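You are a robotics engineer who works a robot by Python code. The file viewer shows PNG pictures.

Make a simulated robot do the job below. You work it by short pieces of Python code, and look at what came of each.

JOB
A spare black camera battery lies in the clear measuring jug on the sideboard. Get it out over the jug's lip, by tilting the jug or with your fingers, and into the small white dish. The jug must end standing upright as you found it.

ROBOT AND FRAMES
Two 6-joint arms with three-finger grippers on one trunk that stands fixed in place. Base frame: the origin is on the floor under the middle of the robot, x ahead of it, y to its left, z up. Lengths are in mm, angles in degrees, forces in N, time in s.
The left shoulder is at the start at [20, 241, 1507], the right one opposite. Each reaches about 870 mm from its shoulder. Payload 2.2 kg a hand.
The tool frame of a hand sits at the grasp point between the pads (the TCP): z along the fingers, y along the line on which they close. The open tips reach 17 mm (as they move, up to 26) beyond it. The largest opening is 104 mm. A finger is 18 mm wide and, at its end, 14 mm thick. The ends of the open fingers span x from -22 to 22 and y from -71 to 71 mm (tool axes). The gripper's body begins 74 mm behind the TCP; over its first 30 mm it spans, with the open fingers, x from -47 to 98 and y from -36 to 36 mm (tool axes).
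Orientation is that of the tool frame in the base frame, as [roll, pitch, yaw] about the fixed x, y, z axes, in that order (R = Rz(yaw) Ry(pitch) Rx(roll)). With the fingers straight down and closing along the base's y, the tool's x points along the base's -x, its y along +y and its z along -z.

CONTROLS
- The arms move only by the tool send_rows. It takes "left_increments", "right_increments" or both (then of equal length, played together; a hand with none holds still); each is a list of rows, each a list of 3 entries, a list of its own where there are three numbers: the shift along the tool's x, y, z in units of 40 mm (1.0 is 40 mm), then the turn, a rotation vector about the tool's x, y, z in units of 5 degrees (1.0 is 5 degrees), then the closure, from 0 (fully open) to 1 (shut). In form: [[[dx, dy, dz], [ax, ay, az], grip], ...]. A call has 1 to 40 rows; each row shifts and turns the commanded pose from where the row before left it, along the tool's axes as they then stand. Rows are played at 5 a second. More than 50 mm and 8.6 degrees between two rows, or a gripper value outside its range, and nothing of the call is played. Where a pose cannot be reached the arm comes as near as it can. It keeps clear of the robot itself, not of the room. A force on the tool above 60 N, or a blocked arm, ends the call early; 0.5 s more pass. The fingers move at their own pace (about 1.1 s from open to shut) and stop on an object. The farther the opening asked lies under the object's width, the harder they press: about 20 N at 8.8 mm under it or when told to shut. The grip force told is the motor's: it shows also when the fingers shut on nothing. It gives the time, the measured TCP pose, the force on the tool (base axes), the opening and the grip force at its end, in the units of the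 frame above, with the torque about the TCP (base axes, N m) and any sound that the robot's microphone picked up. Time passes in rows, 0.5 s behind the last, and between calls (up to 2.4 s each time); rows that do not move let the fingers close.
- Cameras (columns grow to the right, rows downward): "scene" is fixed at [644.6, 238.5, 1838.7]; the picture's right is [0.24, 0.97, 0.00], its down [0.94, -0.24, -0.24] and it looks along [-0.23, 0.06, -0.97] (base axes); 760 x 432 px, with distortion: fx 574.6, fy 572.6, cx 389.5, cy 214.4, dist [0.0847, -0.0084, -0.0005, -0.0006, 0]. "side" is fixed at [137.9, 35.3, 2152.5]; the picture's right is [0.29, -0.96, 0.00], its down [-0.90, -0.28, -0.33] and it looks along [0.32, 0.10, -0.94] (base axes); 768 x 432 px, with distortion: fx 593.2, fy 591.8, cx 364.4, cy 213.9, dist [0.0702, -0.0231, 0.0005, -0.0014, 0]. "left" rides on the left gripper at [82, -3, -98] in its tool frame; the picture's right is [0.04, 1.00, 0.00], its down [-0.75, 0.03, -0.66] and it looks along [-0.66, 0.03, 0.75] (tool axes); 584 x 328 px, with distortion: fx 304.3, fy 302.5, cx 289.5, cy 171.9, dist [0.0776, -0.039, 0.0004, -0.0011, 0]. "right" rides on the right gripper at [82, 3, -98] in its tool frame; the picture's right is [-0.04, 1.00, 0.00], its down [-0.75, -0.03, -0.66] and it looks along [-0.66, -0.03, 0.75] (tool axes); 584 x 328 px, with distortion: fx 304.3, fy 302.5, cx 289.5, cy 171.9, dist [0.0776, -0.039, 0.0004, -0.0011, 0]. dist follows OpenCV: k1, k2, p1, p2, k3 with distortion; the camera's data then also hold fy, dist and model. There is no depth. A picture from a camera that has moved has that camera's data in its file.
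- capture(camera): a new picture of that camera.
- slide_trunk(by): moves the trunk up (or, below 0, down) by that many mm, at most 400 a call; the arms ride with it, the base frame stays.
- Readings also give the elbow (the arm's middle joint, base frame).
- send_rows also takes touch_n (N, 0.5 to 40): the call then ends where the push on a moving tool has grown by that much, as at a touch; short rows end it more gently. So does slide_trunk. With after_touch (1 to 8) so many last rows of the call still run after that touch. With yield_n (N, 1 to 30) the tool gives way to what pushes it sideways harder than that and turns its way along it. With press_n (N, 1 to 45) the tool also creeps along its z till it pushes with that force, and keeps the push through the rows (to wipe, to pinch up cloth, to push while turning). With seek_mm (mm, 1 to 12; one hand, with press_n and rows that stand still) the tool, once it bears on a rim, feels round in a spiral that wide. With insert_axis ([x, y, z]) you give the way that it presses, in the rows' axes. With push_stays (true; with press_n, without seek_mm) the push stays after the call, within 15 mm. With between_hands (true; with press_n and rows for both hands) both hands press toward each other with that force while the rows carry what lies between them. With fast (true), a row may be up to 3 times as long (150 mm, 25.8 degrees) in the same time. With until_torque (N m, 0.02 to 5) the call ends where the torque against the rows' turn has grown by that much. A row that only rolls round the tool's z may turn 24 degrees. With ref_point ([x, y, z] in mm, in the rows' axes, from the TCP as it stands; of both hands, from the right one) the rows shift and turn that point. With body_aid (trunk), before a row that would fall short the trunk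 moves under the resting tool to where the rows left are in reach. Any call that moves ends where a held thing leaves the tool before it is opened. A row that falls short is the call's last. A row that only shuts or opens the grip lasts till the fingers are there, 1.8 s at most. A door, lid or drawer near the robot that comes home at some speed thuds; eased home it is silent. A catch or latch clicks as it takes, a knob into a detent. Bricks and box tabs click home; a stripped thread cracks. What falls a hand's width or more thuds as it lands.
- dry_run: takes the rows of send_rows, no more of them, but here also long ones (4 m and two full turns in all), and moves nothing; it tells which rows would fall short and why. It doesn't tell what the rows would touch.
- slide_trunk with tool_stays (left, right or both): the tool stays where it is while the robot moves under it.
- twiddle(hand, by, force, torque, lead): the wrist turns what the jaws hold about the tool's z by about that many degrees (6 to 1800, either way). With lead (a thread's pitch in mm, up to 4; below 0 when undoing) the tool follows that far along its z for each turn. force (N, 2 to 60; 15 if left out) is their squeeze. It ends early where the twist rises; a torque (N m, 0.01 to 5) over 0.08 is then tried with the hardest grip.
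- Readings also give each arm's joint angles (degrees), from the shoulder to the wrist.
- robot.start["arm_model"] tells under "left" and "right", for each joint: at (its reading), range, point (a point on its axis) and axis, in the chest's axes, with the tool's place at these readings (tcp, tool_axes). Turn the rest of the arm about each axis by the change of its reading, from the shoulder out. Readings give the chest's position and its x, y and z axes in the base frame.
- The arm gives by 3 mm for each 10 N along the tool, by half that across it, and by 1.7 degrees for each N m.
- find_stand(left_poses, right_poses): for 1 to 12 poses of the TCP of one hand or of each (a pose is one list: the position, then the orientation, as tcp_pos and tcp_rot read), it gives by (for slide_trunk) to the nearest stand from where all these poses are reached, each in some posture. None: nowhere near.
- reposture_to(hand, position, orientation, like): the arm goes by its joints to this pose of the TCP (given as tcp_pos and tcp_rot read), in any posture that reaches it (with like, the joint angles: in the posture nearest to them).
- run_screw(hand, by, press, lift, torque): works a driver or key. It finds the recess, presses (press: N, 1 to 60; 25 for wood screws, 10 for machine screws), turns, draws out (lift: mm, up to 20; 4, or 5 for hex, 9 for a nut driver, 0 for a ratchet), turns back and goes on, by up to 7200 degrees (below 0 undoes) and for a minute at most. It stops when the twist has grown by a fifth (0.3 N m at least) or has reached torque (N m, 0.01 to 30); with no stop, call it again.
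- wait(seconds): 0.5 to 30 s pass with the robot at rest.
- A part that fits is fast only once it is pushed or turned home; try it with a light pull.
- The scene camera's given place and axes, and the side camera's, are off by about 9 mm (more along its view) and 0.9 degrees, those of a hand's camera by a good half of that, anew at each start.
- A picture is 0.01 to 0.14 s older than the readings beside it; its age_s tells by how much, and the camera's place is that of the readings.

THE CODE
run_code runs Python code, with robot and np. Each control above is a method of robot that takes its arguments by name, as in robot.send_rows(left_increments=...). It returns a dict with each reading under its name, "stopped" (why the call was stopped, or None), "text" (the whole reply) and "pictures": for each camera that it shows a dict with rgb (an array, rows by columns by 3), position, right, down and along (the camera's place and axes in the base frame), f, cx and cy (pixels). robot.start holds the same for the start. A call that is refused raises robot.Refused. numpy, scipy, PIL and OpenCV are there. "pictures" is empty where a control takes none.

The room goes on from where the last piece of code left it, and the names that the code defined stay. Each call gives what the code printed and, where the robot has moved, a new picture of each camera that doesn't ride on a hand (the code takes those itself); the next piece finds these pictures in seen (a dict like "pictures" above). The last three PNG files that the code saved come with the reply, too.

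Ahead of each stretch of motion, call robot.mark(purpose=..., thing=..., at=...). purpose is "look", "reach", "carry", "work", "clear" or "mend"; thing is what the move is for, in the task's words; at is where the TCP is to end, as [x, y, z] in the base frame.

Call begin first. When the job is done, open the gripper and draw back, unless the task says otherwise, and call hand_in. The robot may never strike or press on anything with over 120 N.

Request:
begin()

```text
The code runs in /workdir/runs/start0.
time_s: 0.0
left_tcp_pos: [379.4, 525.3, 1082.3]
left_tcp_rot: [-179.9, 0.0, -179.9]
left_wrist_force: [-0.2, -0.3, -0.6]
left_wrist_torque: [0.01, -0.01, -0.02]
left_gripper_width: 103.8
left_finger_force: 0.1
left_joint angles: [3.0, 50.9, 0.0, 91.7, 50.9, -94.0, 1.3]
left_elbow: [62.1, 504.3, 1293.1]
right_tcp_pos: [516.3, -240.6, 1116.8]
right_tcp_rot: [-179.9, -0.1, 179.9]
right_wrist_force: [-0.8, 0.0, 0.0]
right_wrist_torque: [0.01, -0.02, 0.0]
right_gripper_width: 104.0
right_finger_force: 0.0
right_joint angles: [29.4, 0.0, 0.0, 85.7, 0.0, -115.1, 0.0]
right_elbow: [216.6, -240.9, 1222.9]
trunk travel left (down, up): [-699.0, 43.0]
chest position: [0.3, -0.5, 1506.3]
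chest axes: [[1.0, 0.0, -0.0008], [0.0, 1.0, -0.0002], [0.0008, 0.0002, 1.0]]
at 0 s; pictures: scene, side
```

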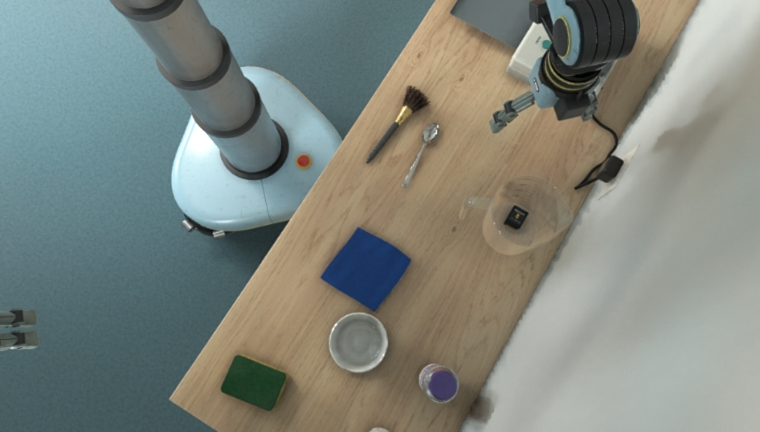

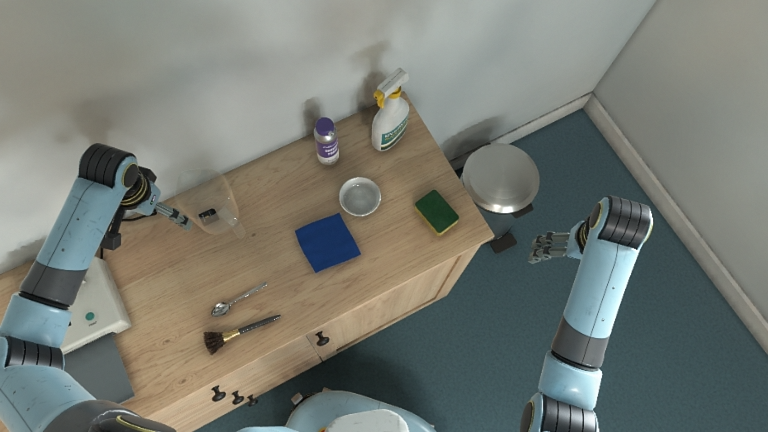

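```python
import cv2, json
from PIL import Image
print({k:(v if k not in('pictures',) else None) for k,v in robot.start.items()})
P=robot.start['pictures']
for k,v in P.items():
    print(k,{a:b for a,b in v.items() if a!='rgb'})
def crop(p,x0,y0,x1,y1,s,name):
    im=Image.fromarray(p['rgb'][y0:y1,x0:x1]).resize(((x1-x0)*s,(y1-y0)*s),Image.BICUBIC); im.save(name)
crop(P['scene'],440,150,600,280,7,'a.png')
crop(P['side'],150,150,280,260,8,'b.png')
l=robot.capture(camera='left'); print(l['text'])
Image.fromarray(l['pictures']['left']['rgb']).resize((1168,656),Image.BICUBIC).save('c.png')
```

```text
{'stopped': None, 'text': 'time_s: 0.0\nleft_tcp_pos: [379.4, 525.3, 1082.3]\nleft_tcp_rot: [-179.9, 0.0, -179.9]\nleft_wrist_force: [-0.2, -0.3, -0.6]\nleft_wrist_torque: [0.01, -0.01, -0.02]\nleft_gripper_width: 103.8\nleft_finger_force: 0.1\nleft_joint angles: [3.0, 50.9, 0.0, 91.7, 50.9, -94.0, 1.3]\nleft_elbow: [62.1, 504.3, 1293.1]\nright_tcp_pos: [516.3, -240.6, 1116.8]\nright_tcp_rot: [-179.9, -0.1, 179.9]\nright_wrist_force: [-0.8, 0.0, 0.0]\nright_wrist_torque: [0.01, -0.02, 0.0]\nright_gripper_width: 104.0\nright_finger_force: 0.0\nright_joint angles: [29.4, 0.0, 0.0, 85.7, 0.0, -115.1, 0.0]\nright_elbow: [216.6, -240.9, 1222.9]\ntrunk travel left (down, up): [-699.0, 43.0]\nchest position: [0.3, -0.5, 1506.3]\nchest axes: [[1.0, 0.0, -0.0008], [0.0, 1.0, -0.0002], [0.0008, 0.0002, 1.0]]', 'time_s': 0.0, 'left_tcp_pos': [379.4, 525.3, 1082.3], 'left_tcp_rot': [-179.9, 0.0, -179.9], 'left_wrist_force': [-0.2, -0.3, -0.6], 'left_wrist_torque': [0.01, -0.01, -0.02], 'left_gripper_width': 103.8, 'left_finger_force': 0.1, 'left_joint angles': [3.0, 50.9, 0.0, 91.7, 50.9, -94.0, 1.3], 'left_elbow': [62.1, 504.3, 1293.1], 'right_tcp_pos': [516.3, -240.6, 1116.8], 'right_tcp_rot':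 [-179.9, -0.1, 179.9], 'right_wrist_force': [-0.8, 0.0, 0.0], 'right_wrist_torque': [0.01, -0.02, 0.0], 'right_gripper_width': 104.0, 'right_finger_force': 0.0, 'right_joint angles': [29.4, 0.0, 0.0, 85.7, 0.0, -115.1, 0.0], 'right_elbow': [216.6, -240.9, 1222.9], 'trunk travel left (down, up)': [-699.0, 43.0], 'chest position': [0.3, -0.5, 1506.3], 'chest axes': [[1.0, 0.0, -0.0008], [0.0, 1.0, -0.0002], [0.0008, 0.0002, 1.0]], 'pictures': None, 'arm_model': {'left': {'at': [2.97, 50.86, 0.0, 91.67, 50.93, -94.0, 1.29], 'range': [[-66.0, 170.0], [-23.0, 147.0], [0.0, 0.0], [2.0, 144.0], [-164.0, 164.0], [-115.0, 115.0], [-172.0, 172.0]], 'point': [[19.5, 170.0, 0.3], [19.5, 240.9, 0.3], [22.9, 320.8, -64.6], [61.2, 507.1, -214.4], [164.2, 528.4, -226.4], [379.0, 523.6, -211.2], [379.0, 523.6, -266.2]], 'axis': [[0.0, -1.0, -0.0002], [0.9986, 0.0, 0.0522], [0.0, 0.0, 0.0], [0.0405, -0.6311, -0.7746], [-0.9973, 0.0226, -0.0705], [-0.0226, -0.9997, -0.0003], [-0.0008, -0.0003, 1.0]], 'slides': [False, False, False, False, False, False, False], 'tcp': [379.2, 523.6, -423.4], 'tool_axes': [[-1.0, 0.0, -0.0008], [0.0, 1.0, 0.0003], [0.0008, 0.0003, -1.0]]}, 'right': {'at': [29.41, 0.0, 0.0, 85.69, 0.0, -115.07, 0.0], 'range': [[-66.0, 170.0], [-23.0, 147.0], [0.0, 0.0], [2.0, 144.0], [-164.0, 164.0], [-115.0, 115.0], [-172.0, 172.0]], 'point': [[19.5, -170.5, 0.2], [19.5, -241.4, 0.2], [70.1, -241.4, -89.5], [214.6, -241.4, -283.8], [319.3, -241.4, -268.3], [514.4, -241.4, -176.8], [514.4, -241.4, -231.8]], 'axis': [[0.0, -1.0, -0.0002], [-0.871, 0.0001, -0.4914], [0.0, 0.0, 0.0], [0.0, -1.0, -0.0002], [0.9054, -0.0001, 0.4245], [0.0, -1.0, -0.0001], [0.0008, 0.0001, -1.0]], 'slides': [False, False, False, False, False, False, False], 'tcp': [514.6, -241.4, -389.0], 'tool_axes':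 [[-1.0, 0.0, -0.0008], [0.0, 1.0, 0.0001], [0.0008, 0.0001, -1.0]]}}}
scene {'position': array([ 644.6,  238.5, 1838.7]), 'right': array([0.2428, 0.9701, 0.    ]), 'down': array([ 0.9425, -0.2359, -0.2366]), 'along': array([-0.2295,  0.0574, -0.9716]), 'f': 574.6, 'cx': 389.5, 'cy': 214.4, 'fy': 572.6, 'dist': array([ 0.0847, -0.0084, -0.0005, -0.0006,  0.    ]), 'model': 'radial', 'age_s': 0.102}
right {'position': array([ 433.1, -237.9, 1215.2]), 'right': array([3.990e-02, 9.992e-01, 8.000e-04]), 'down': array([ 0.7537, -0.0306,  0.6566]), 'along': array([ 0.6561, -0.0257, -0.7543]), 'f': 304.3, 'cx': 289.5, 'cy': 171.9, 'fy': 302.5, 'dist': array([ 0.0776, -0.039 ,  0.0004, -0.0011,  0.    ]), 'model': 'radial', 'age_s': 0.024}
left {'position': array([ 299.6,  520.6, 1180. ]), 'right': array([-0.0397,  0.9992, -0.    ]), 'down': array([0.7545, 0.0299, 0.6557]), 'along': array([ 0.6551,  0.026 , -0.7551]), 'f': 304.3, 'cx': 289.5, 'cy': 171.9, 'fy': 302.5, 'dist': array([ 0.0776, -0.039 ,  0.0004, -0.0011,  0.    ]), 'model': 'radial', 'age_s': 0.051}
side {'position': array([ 137.9,   35.3, 2152.5]), 'right': array([ 0.2922, -0.9563,  0.    ]), 'down': array([-0.9019, -0.2756, -0.3326]), 'along': array([ 0.3181,  0.0972, -0.9431]), 'f': 593.2, 'cx': 364.4, 'cy': 213.9, 'fy': 591.8, 'dist': array([ 0.0702, -0.0231,  0.0005, -0.0014,  0.    ]), 'model': 'radial', 'age_s': 0.11}
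taken
at 0 s; pictures: a.png, b.png, c.png
```

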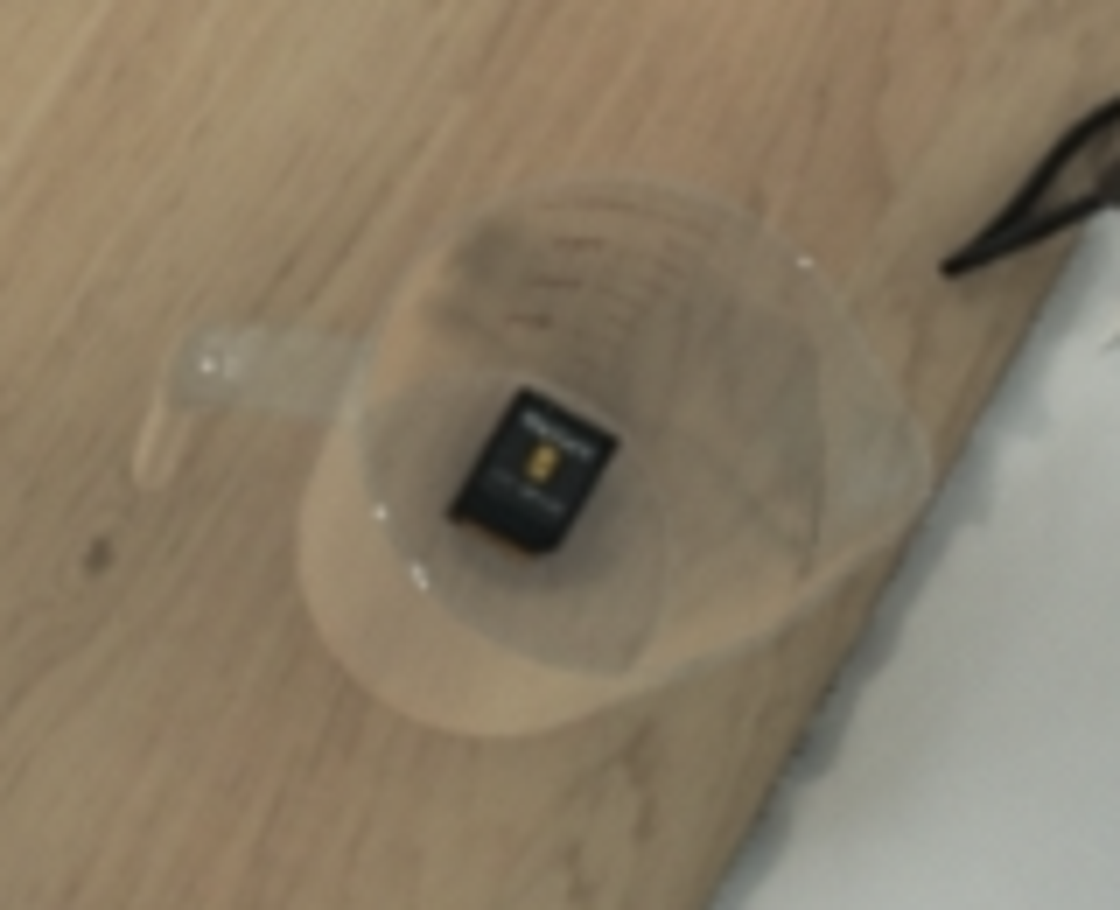

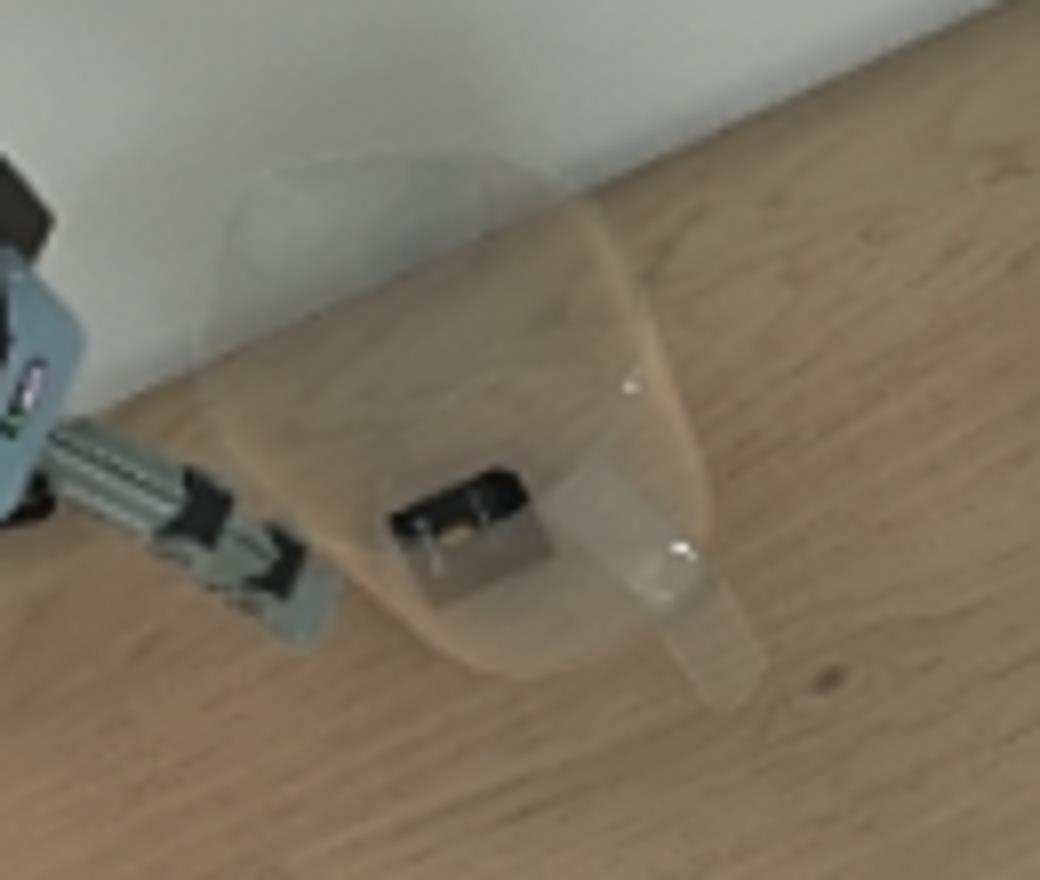

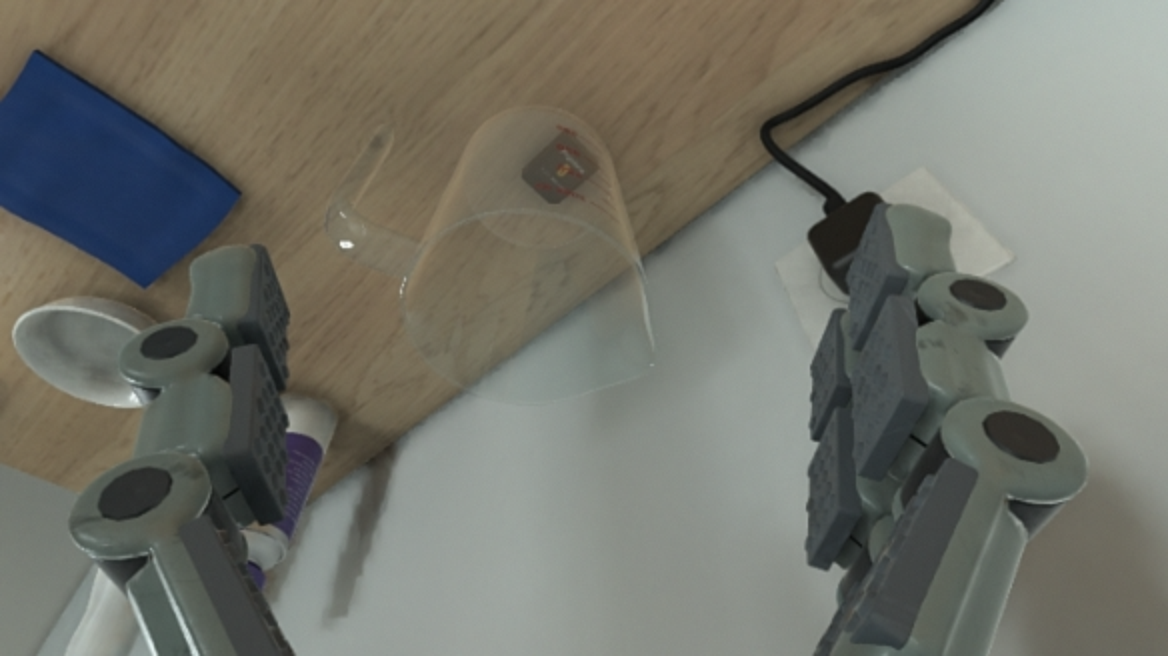

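```python
from scipy.spatial.transform import Rotation as Rot
from scipy.optimize import least_squares
def avg(cam,n=8):
    ps=[robot.capture(camera=cam)['pictures'][cam] for i in range(n)]
    p=dict(ps[-1]); p['f32']=np.mean([q['rgb'].astype(np.float32) for q in ps],0); p['rgb']=p['f32'].round().astype(np.uint8); return p
def KD(p): return np.array([[p['f'],0,p['cx']],[0,p['fy'],p['cy']],[0,0,1.]]),np.array(p['dist'],float)
def Rc(p): return np.array([p['right'],p['down'],p['along']],float)
def ray(p,uv):
    K,D=KD(p); x=cv2.undistortPoints(np.array([[uv]],float),K,D)[0,0]
    d=Rc(p).T@np.array([x[0],x[1],1]); return np.array(p['position'],float),d/np.linalg.norm(d)
def proj(p,X):
    K,D=KD(p); X=np.atleast_2d(X).astype(float); c=(X-p['position'])@Rc(p).T
    return cv2.projectPoints(c,np.zeros(3),np.zeros(3),K,D)[0][:,0]
def onz(p,uv,z):
    o,d=ray(p,uv); return o+d*(z-o[2])/d[2]
def tri(obs):
    A=np.zeros((3,3));b=np.zeros(3)
    for p,uv in obs:
        o,d=ray(p,uv);M=np.eye(3)-np.outer(d,d);A+=M;b+=M@o
    X=np.linalg.solve(A,b); return X,[np.round(proj(p,X)[0]-uv,1) for p,uv in obs]
S0=avg('scene');D0=avg('side');L0=avg('left');R0=avg('right')
def crop(p,x0,y0,x1,y1,s,name,gain=1.0,pts=None,grid=True):
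    a=(p['f32'] if 'f32' in p else p['rgb'].astype(np.float32))[y0:y1,x0:x1]
    if gain!=1: a=(a-np.median(a,axis=(0,1)))*gain+128
    a=cv2.resize(a,None,fx=s,fy=s,interpolation=cv2.INTER_CUBIC); a=np.ascontiguousarray(np.clip(a,0,255).astype(np.uint8))
    st=10 if s>=5 else (20 if s>=3 else 50)
    if grid:
        for x in range((x0//st+1)*st,x1,st):
            X=int((x-x0+.5)*s); cv2.line(a,(X,0),(X,8),(255,255,0),1); cv2.putText(a,str(x),(X-12,20),0,.38,(255,255,0),1)
        for y in range((y0//st+1)*st,y1,st):
            Y=int((y-y0+.5)*s); cv2.line(a,(0,Y),(8,Y),(255,255,0),1); cv2.putText(a,str(y),(10,Y+4),0,.38,(255,255,0),1)
    if pts is not None:
        for u,v in pts: cv2.circle(a,(int((u-x0+.5)*s),int((v-y0+.5)*s)),1,(255,0,0),-1)
    Image.fromarray(a).save(name)
crop(S0,0,0,760,432,2,'a.png');crop(D0,0,0,768,432,2,'b.png');crop(R0,0,0,584,328,2,'c.png')
```

```text
at 0 s; pictures: a.png, b.png, c.png
```

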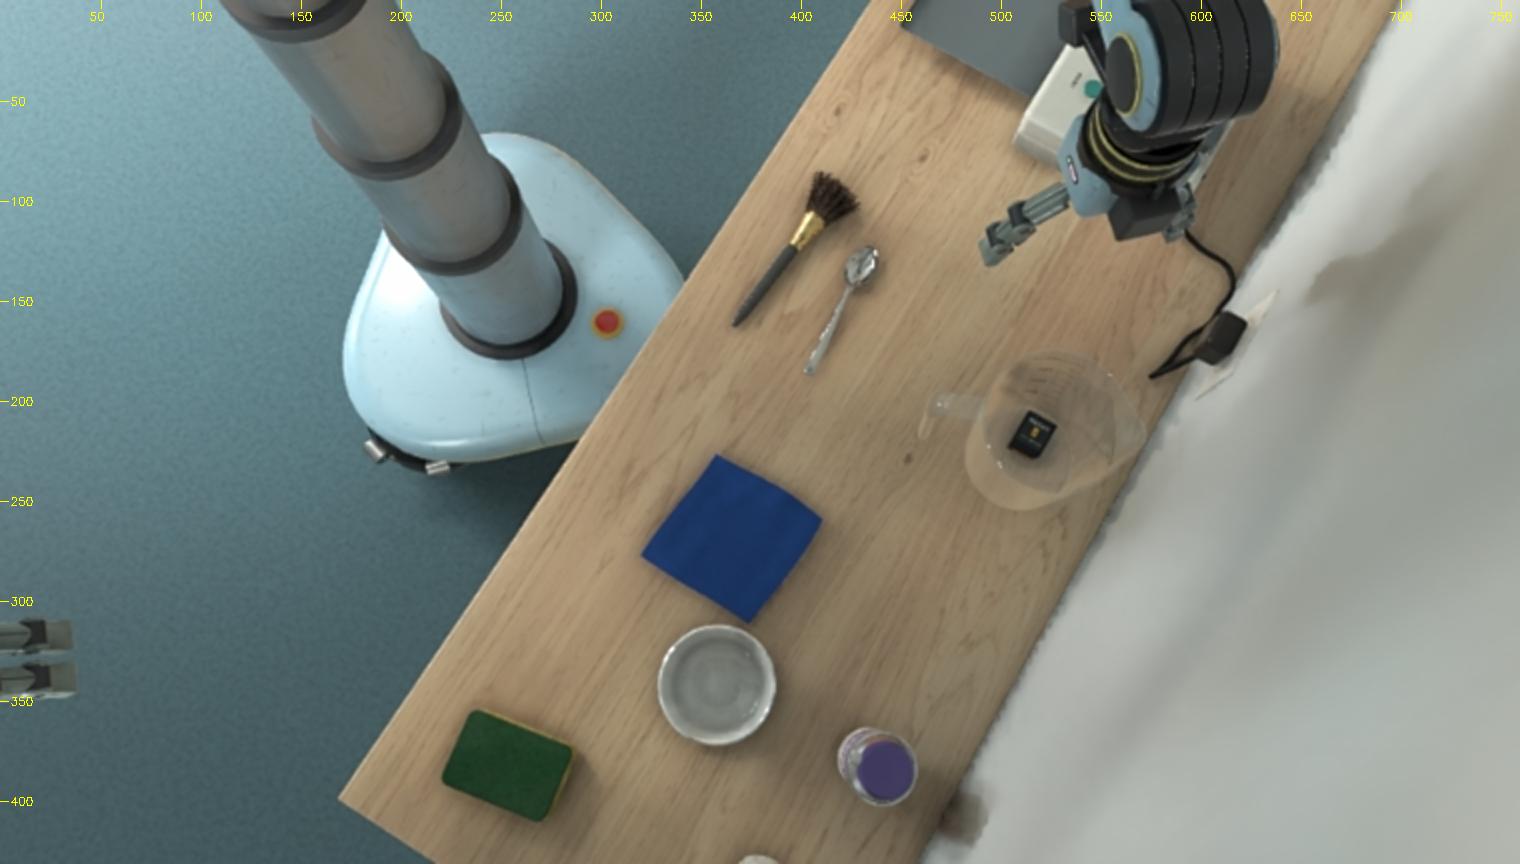

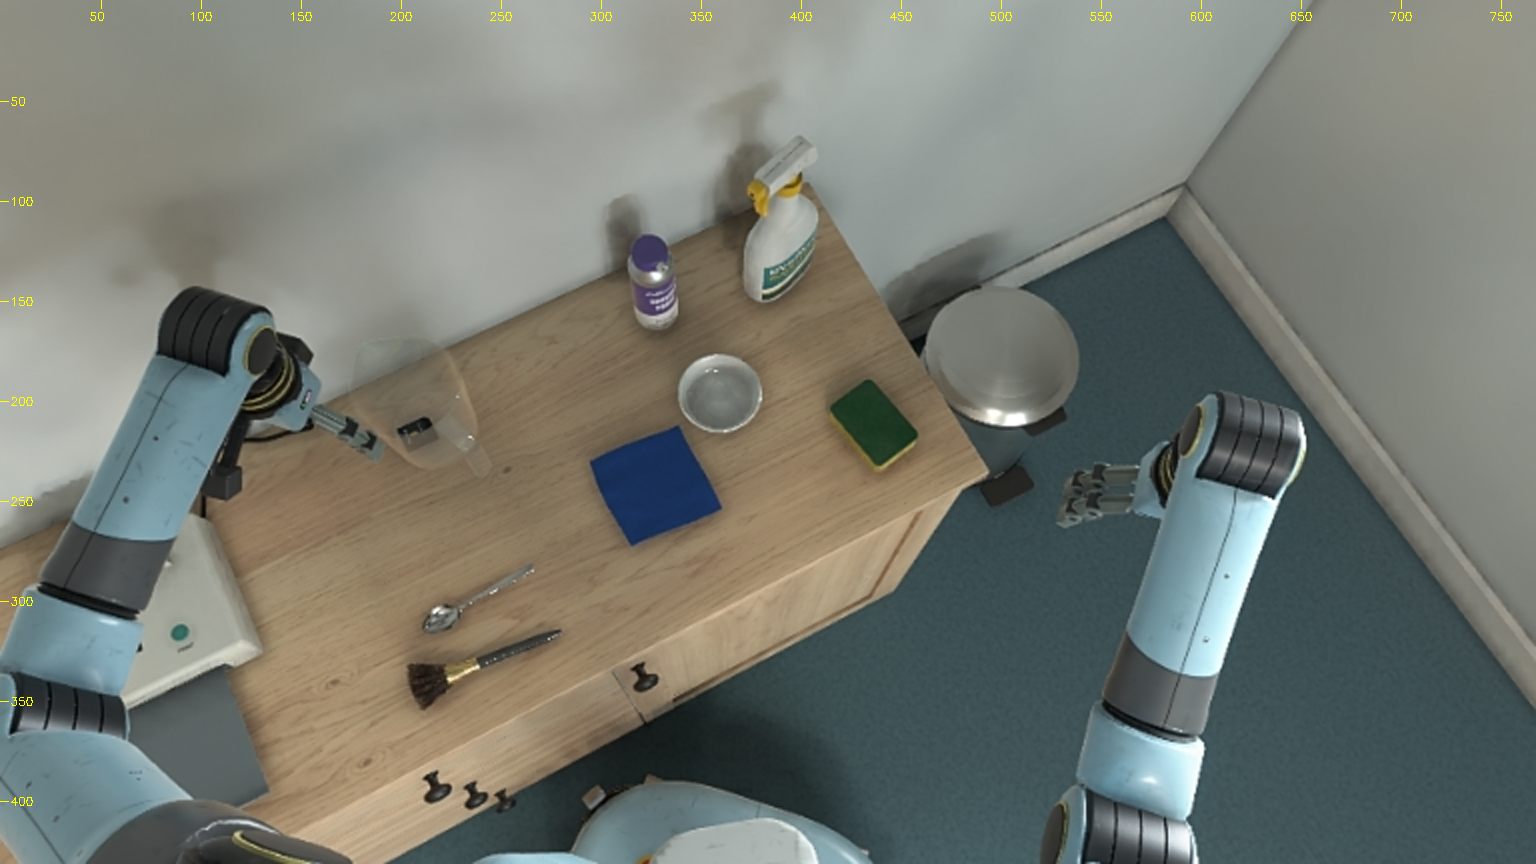

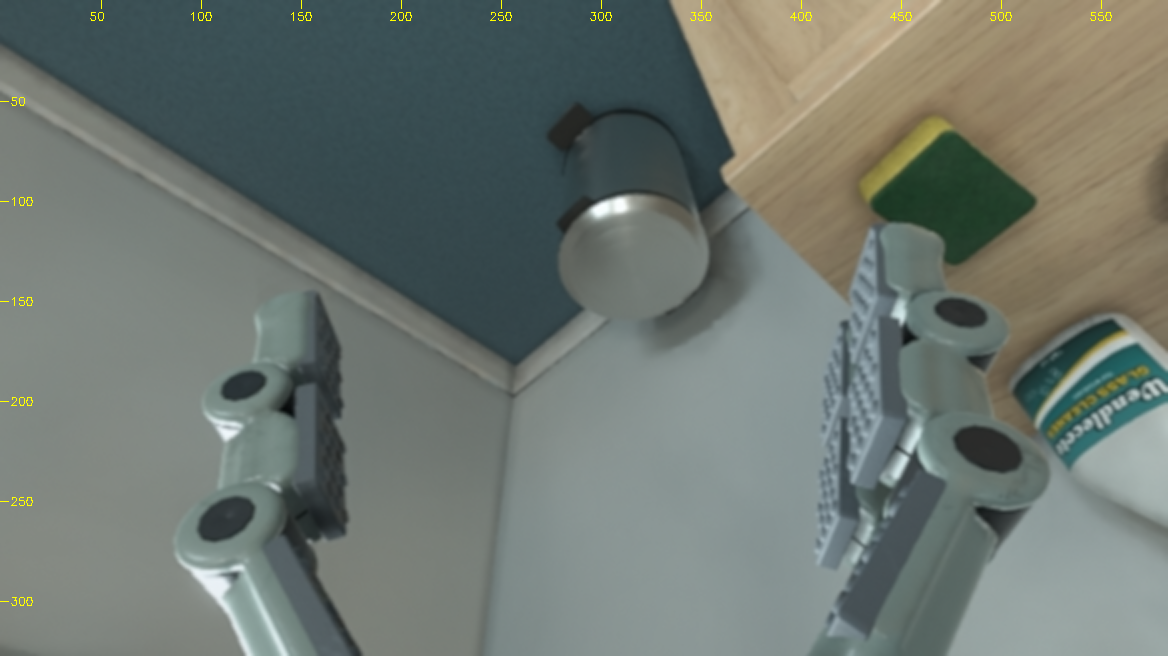

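```python
crop(S0,445,160,590,270,8,'a.png',gain=3.5)
crop(D0,160,155,270,255,9,'b.png',gain=3.5)
crop(L0,150,40,345,215,6,'c.png',gain=3)
```

```text
at 0 s; pictures: a.png, b.png, c.png
```

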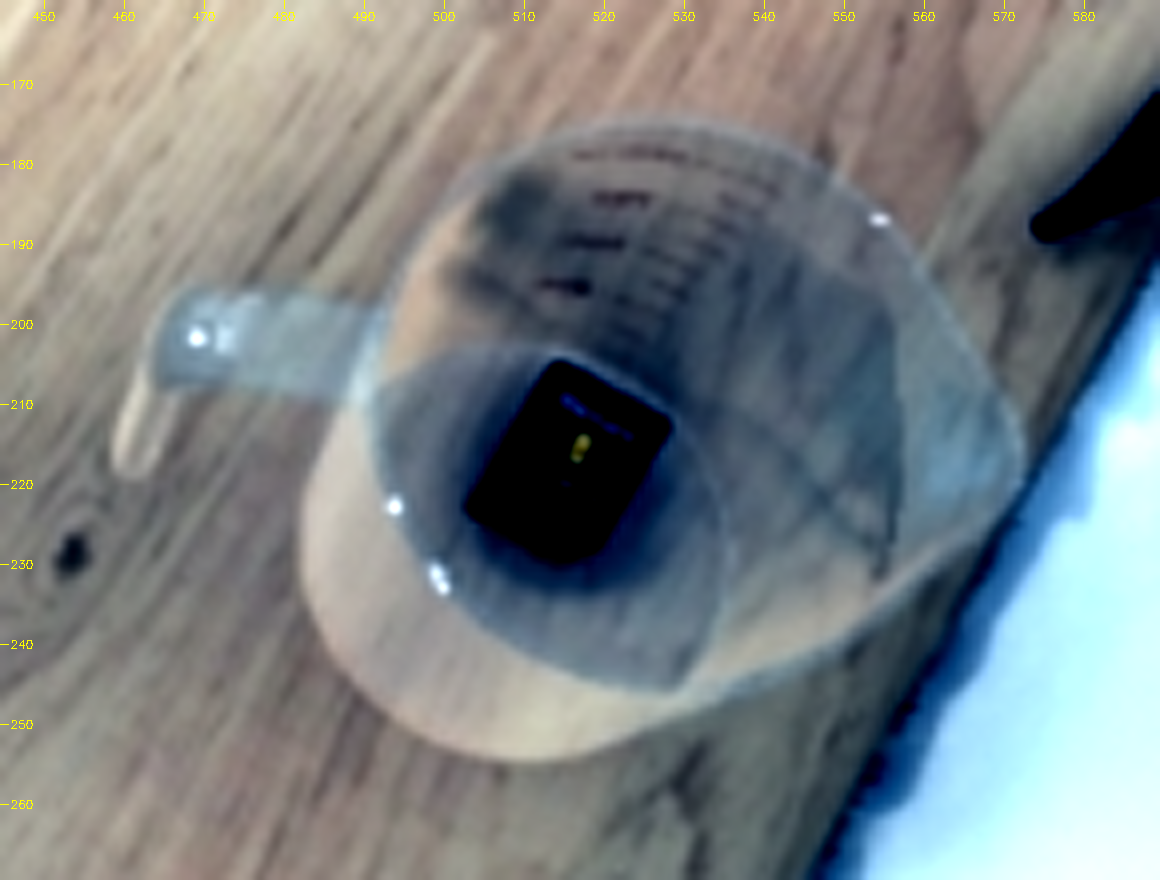

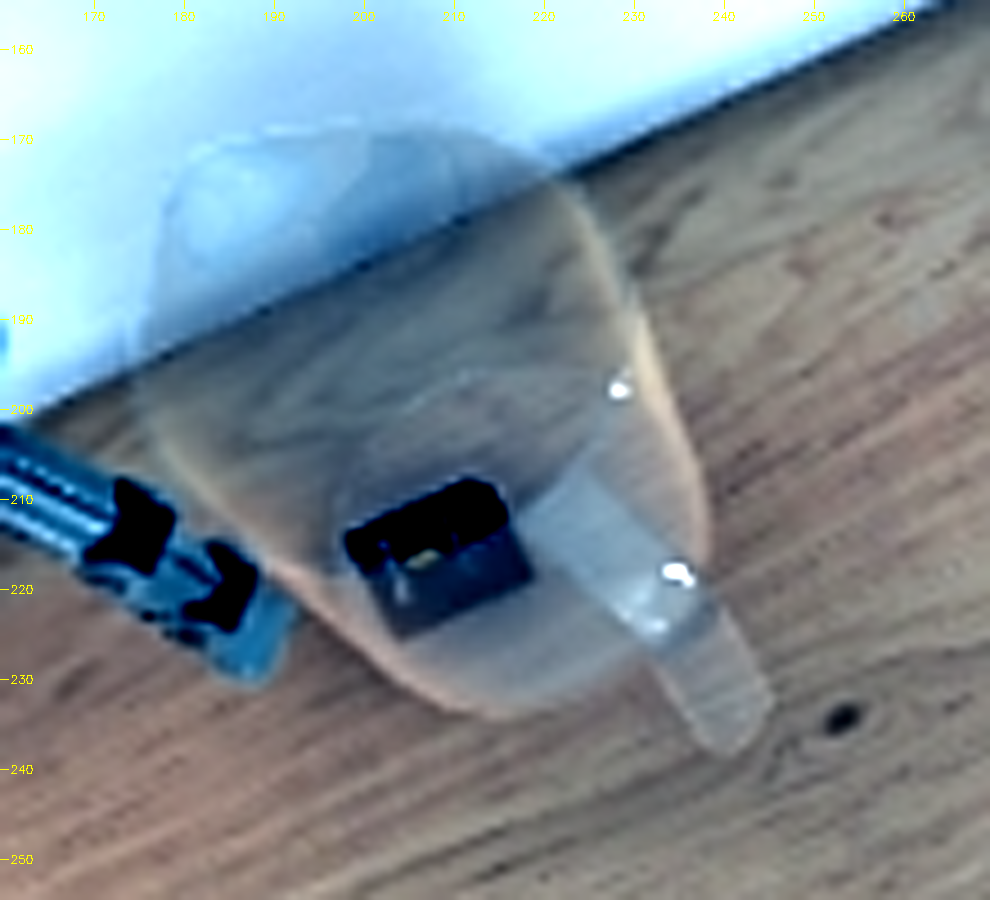

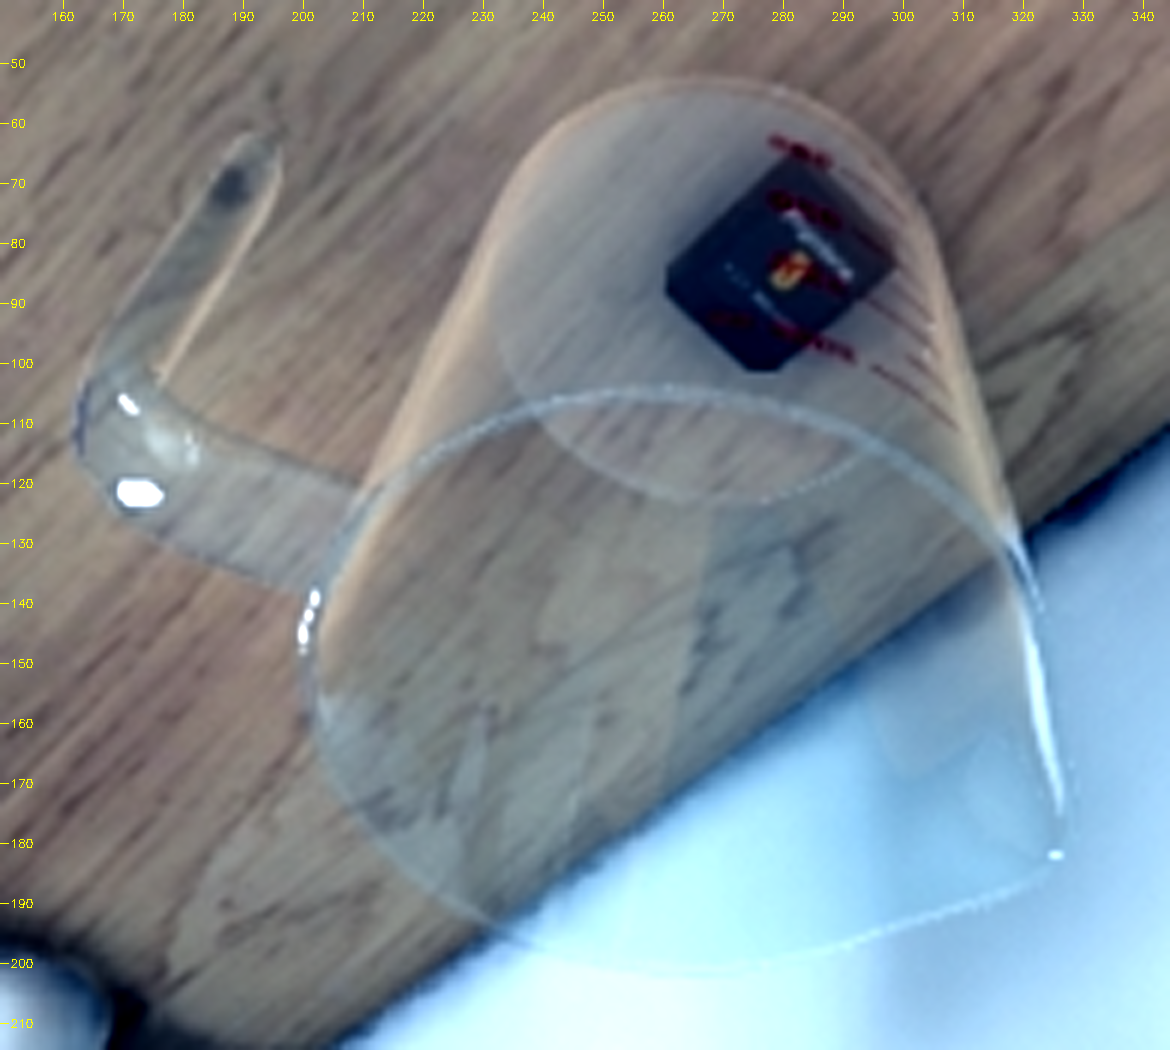

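```python
crop(S0,155,215,475,432,5,'a.png')
crop(D0,280,100,510,285,6,'b.png')
crop(L0,0,10,200,260,5,'c.png')
```

```text
at 0 s; pictures: a.png, b.png, c.png
```

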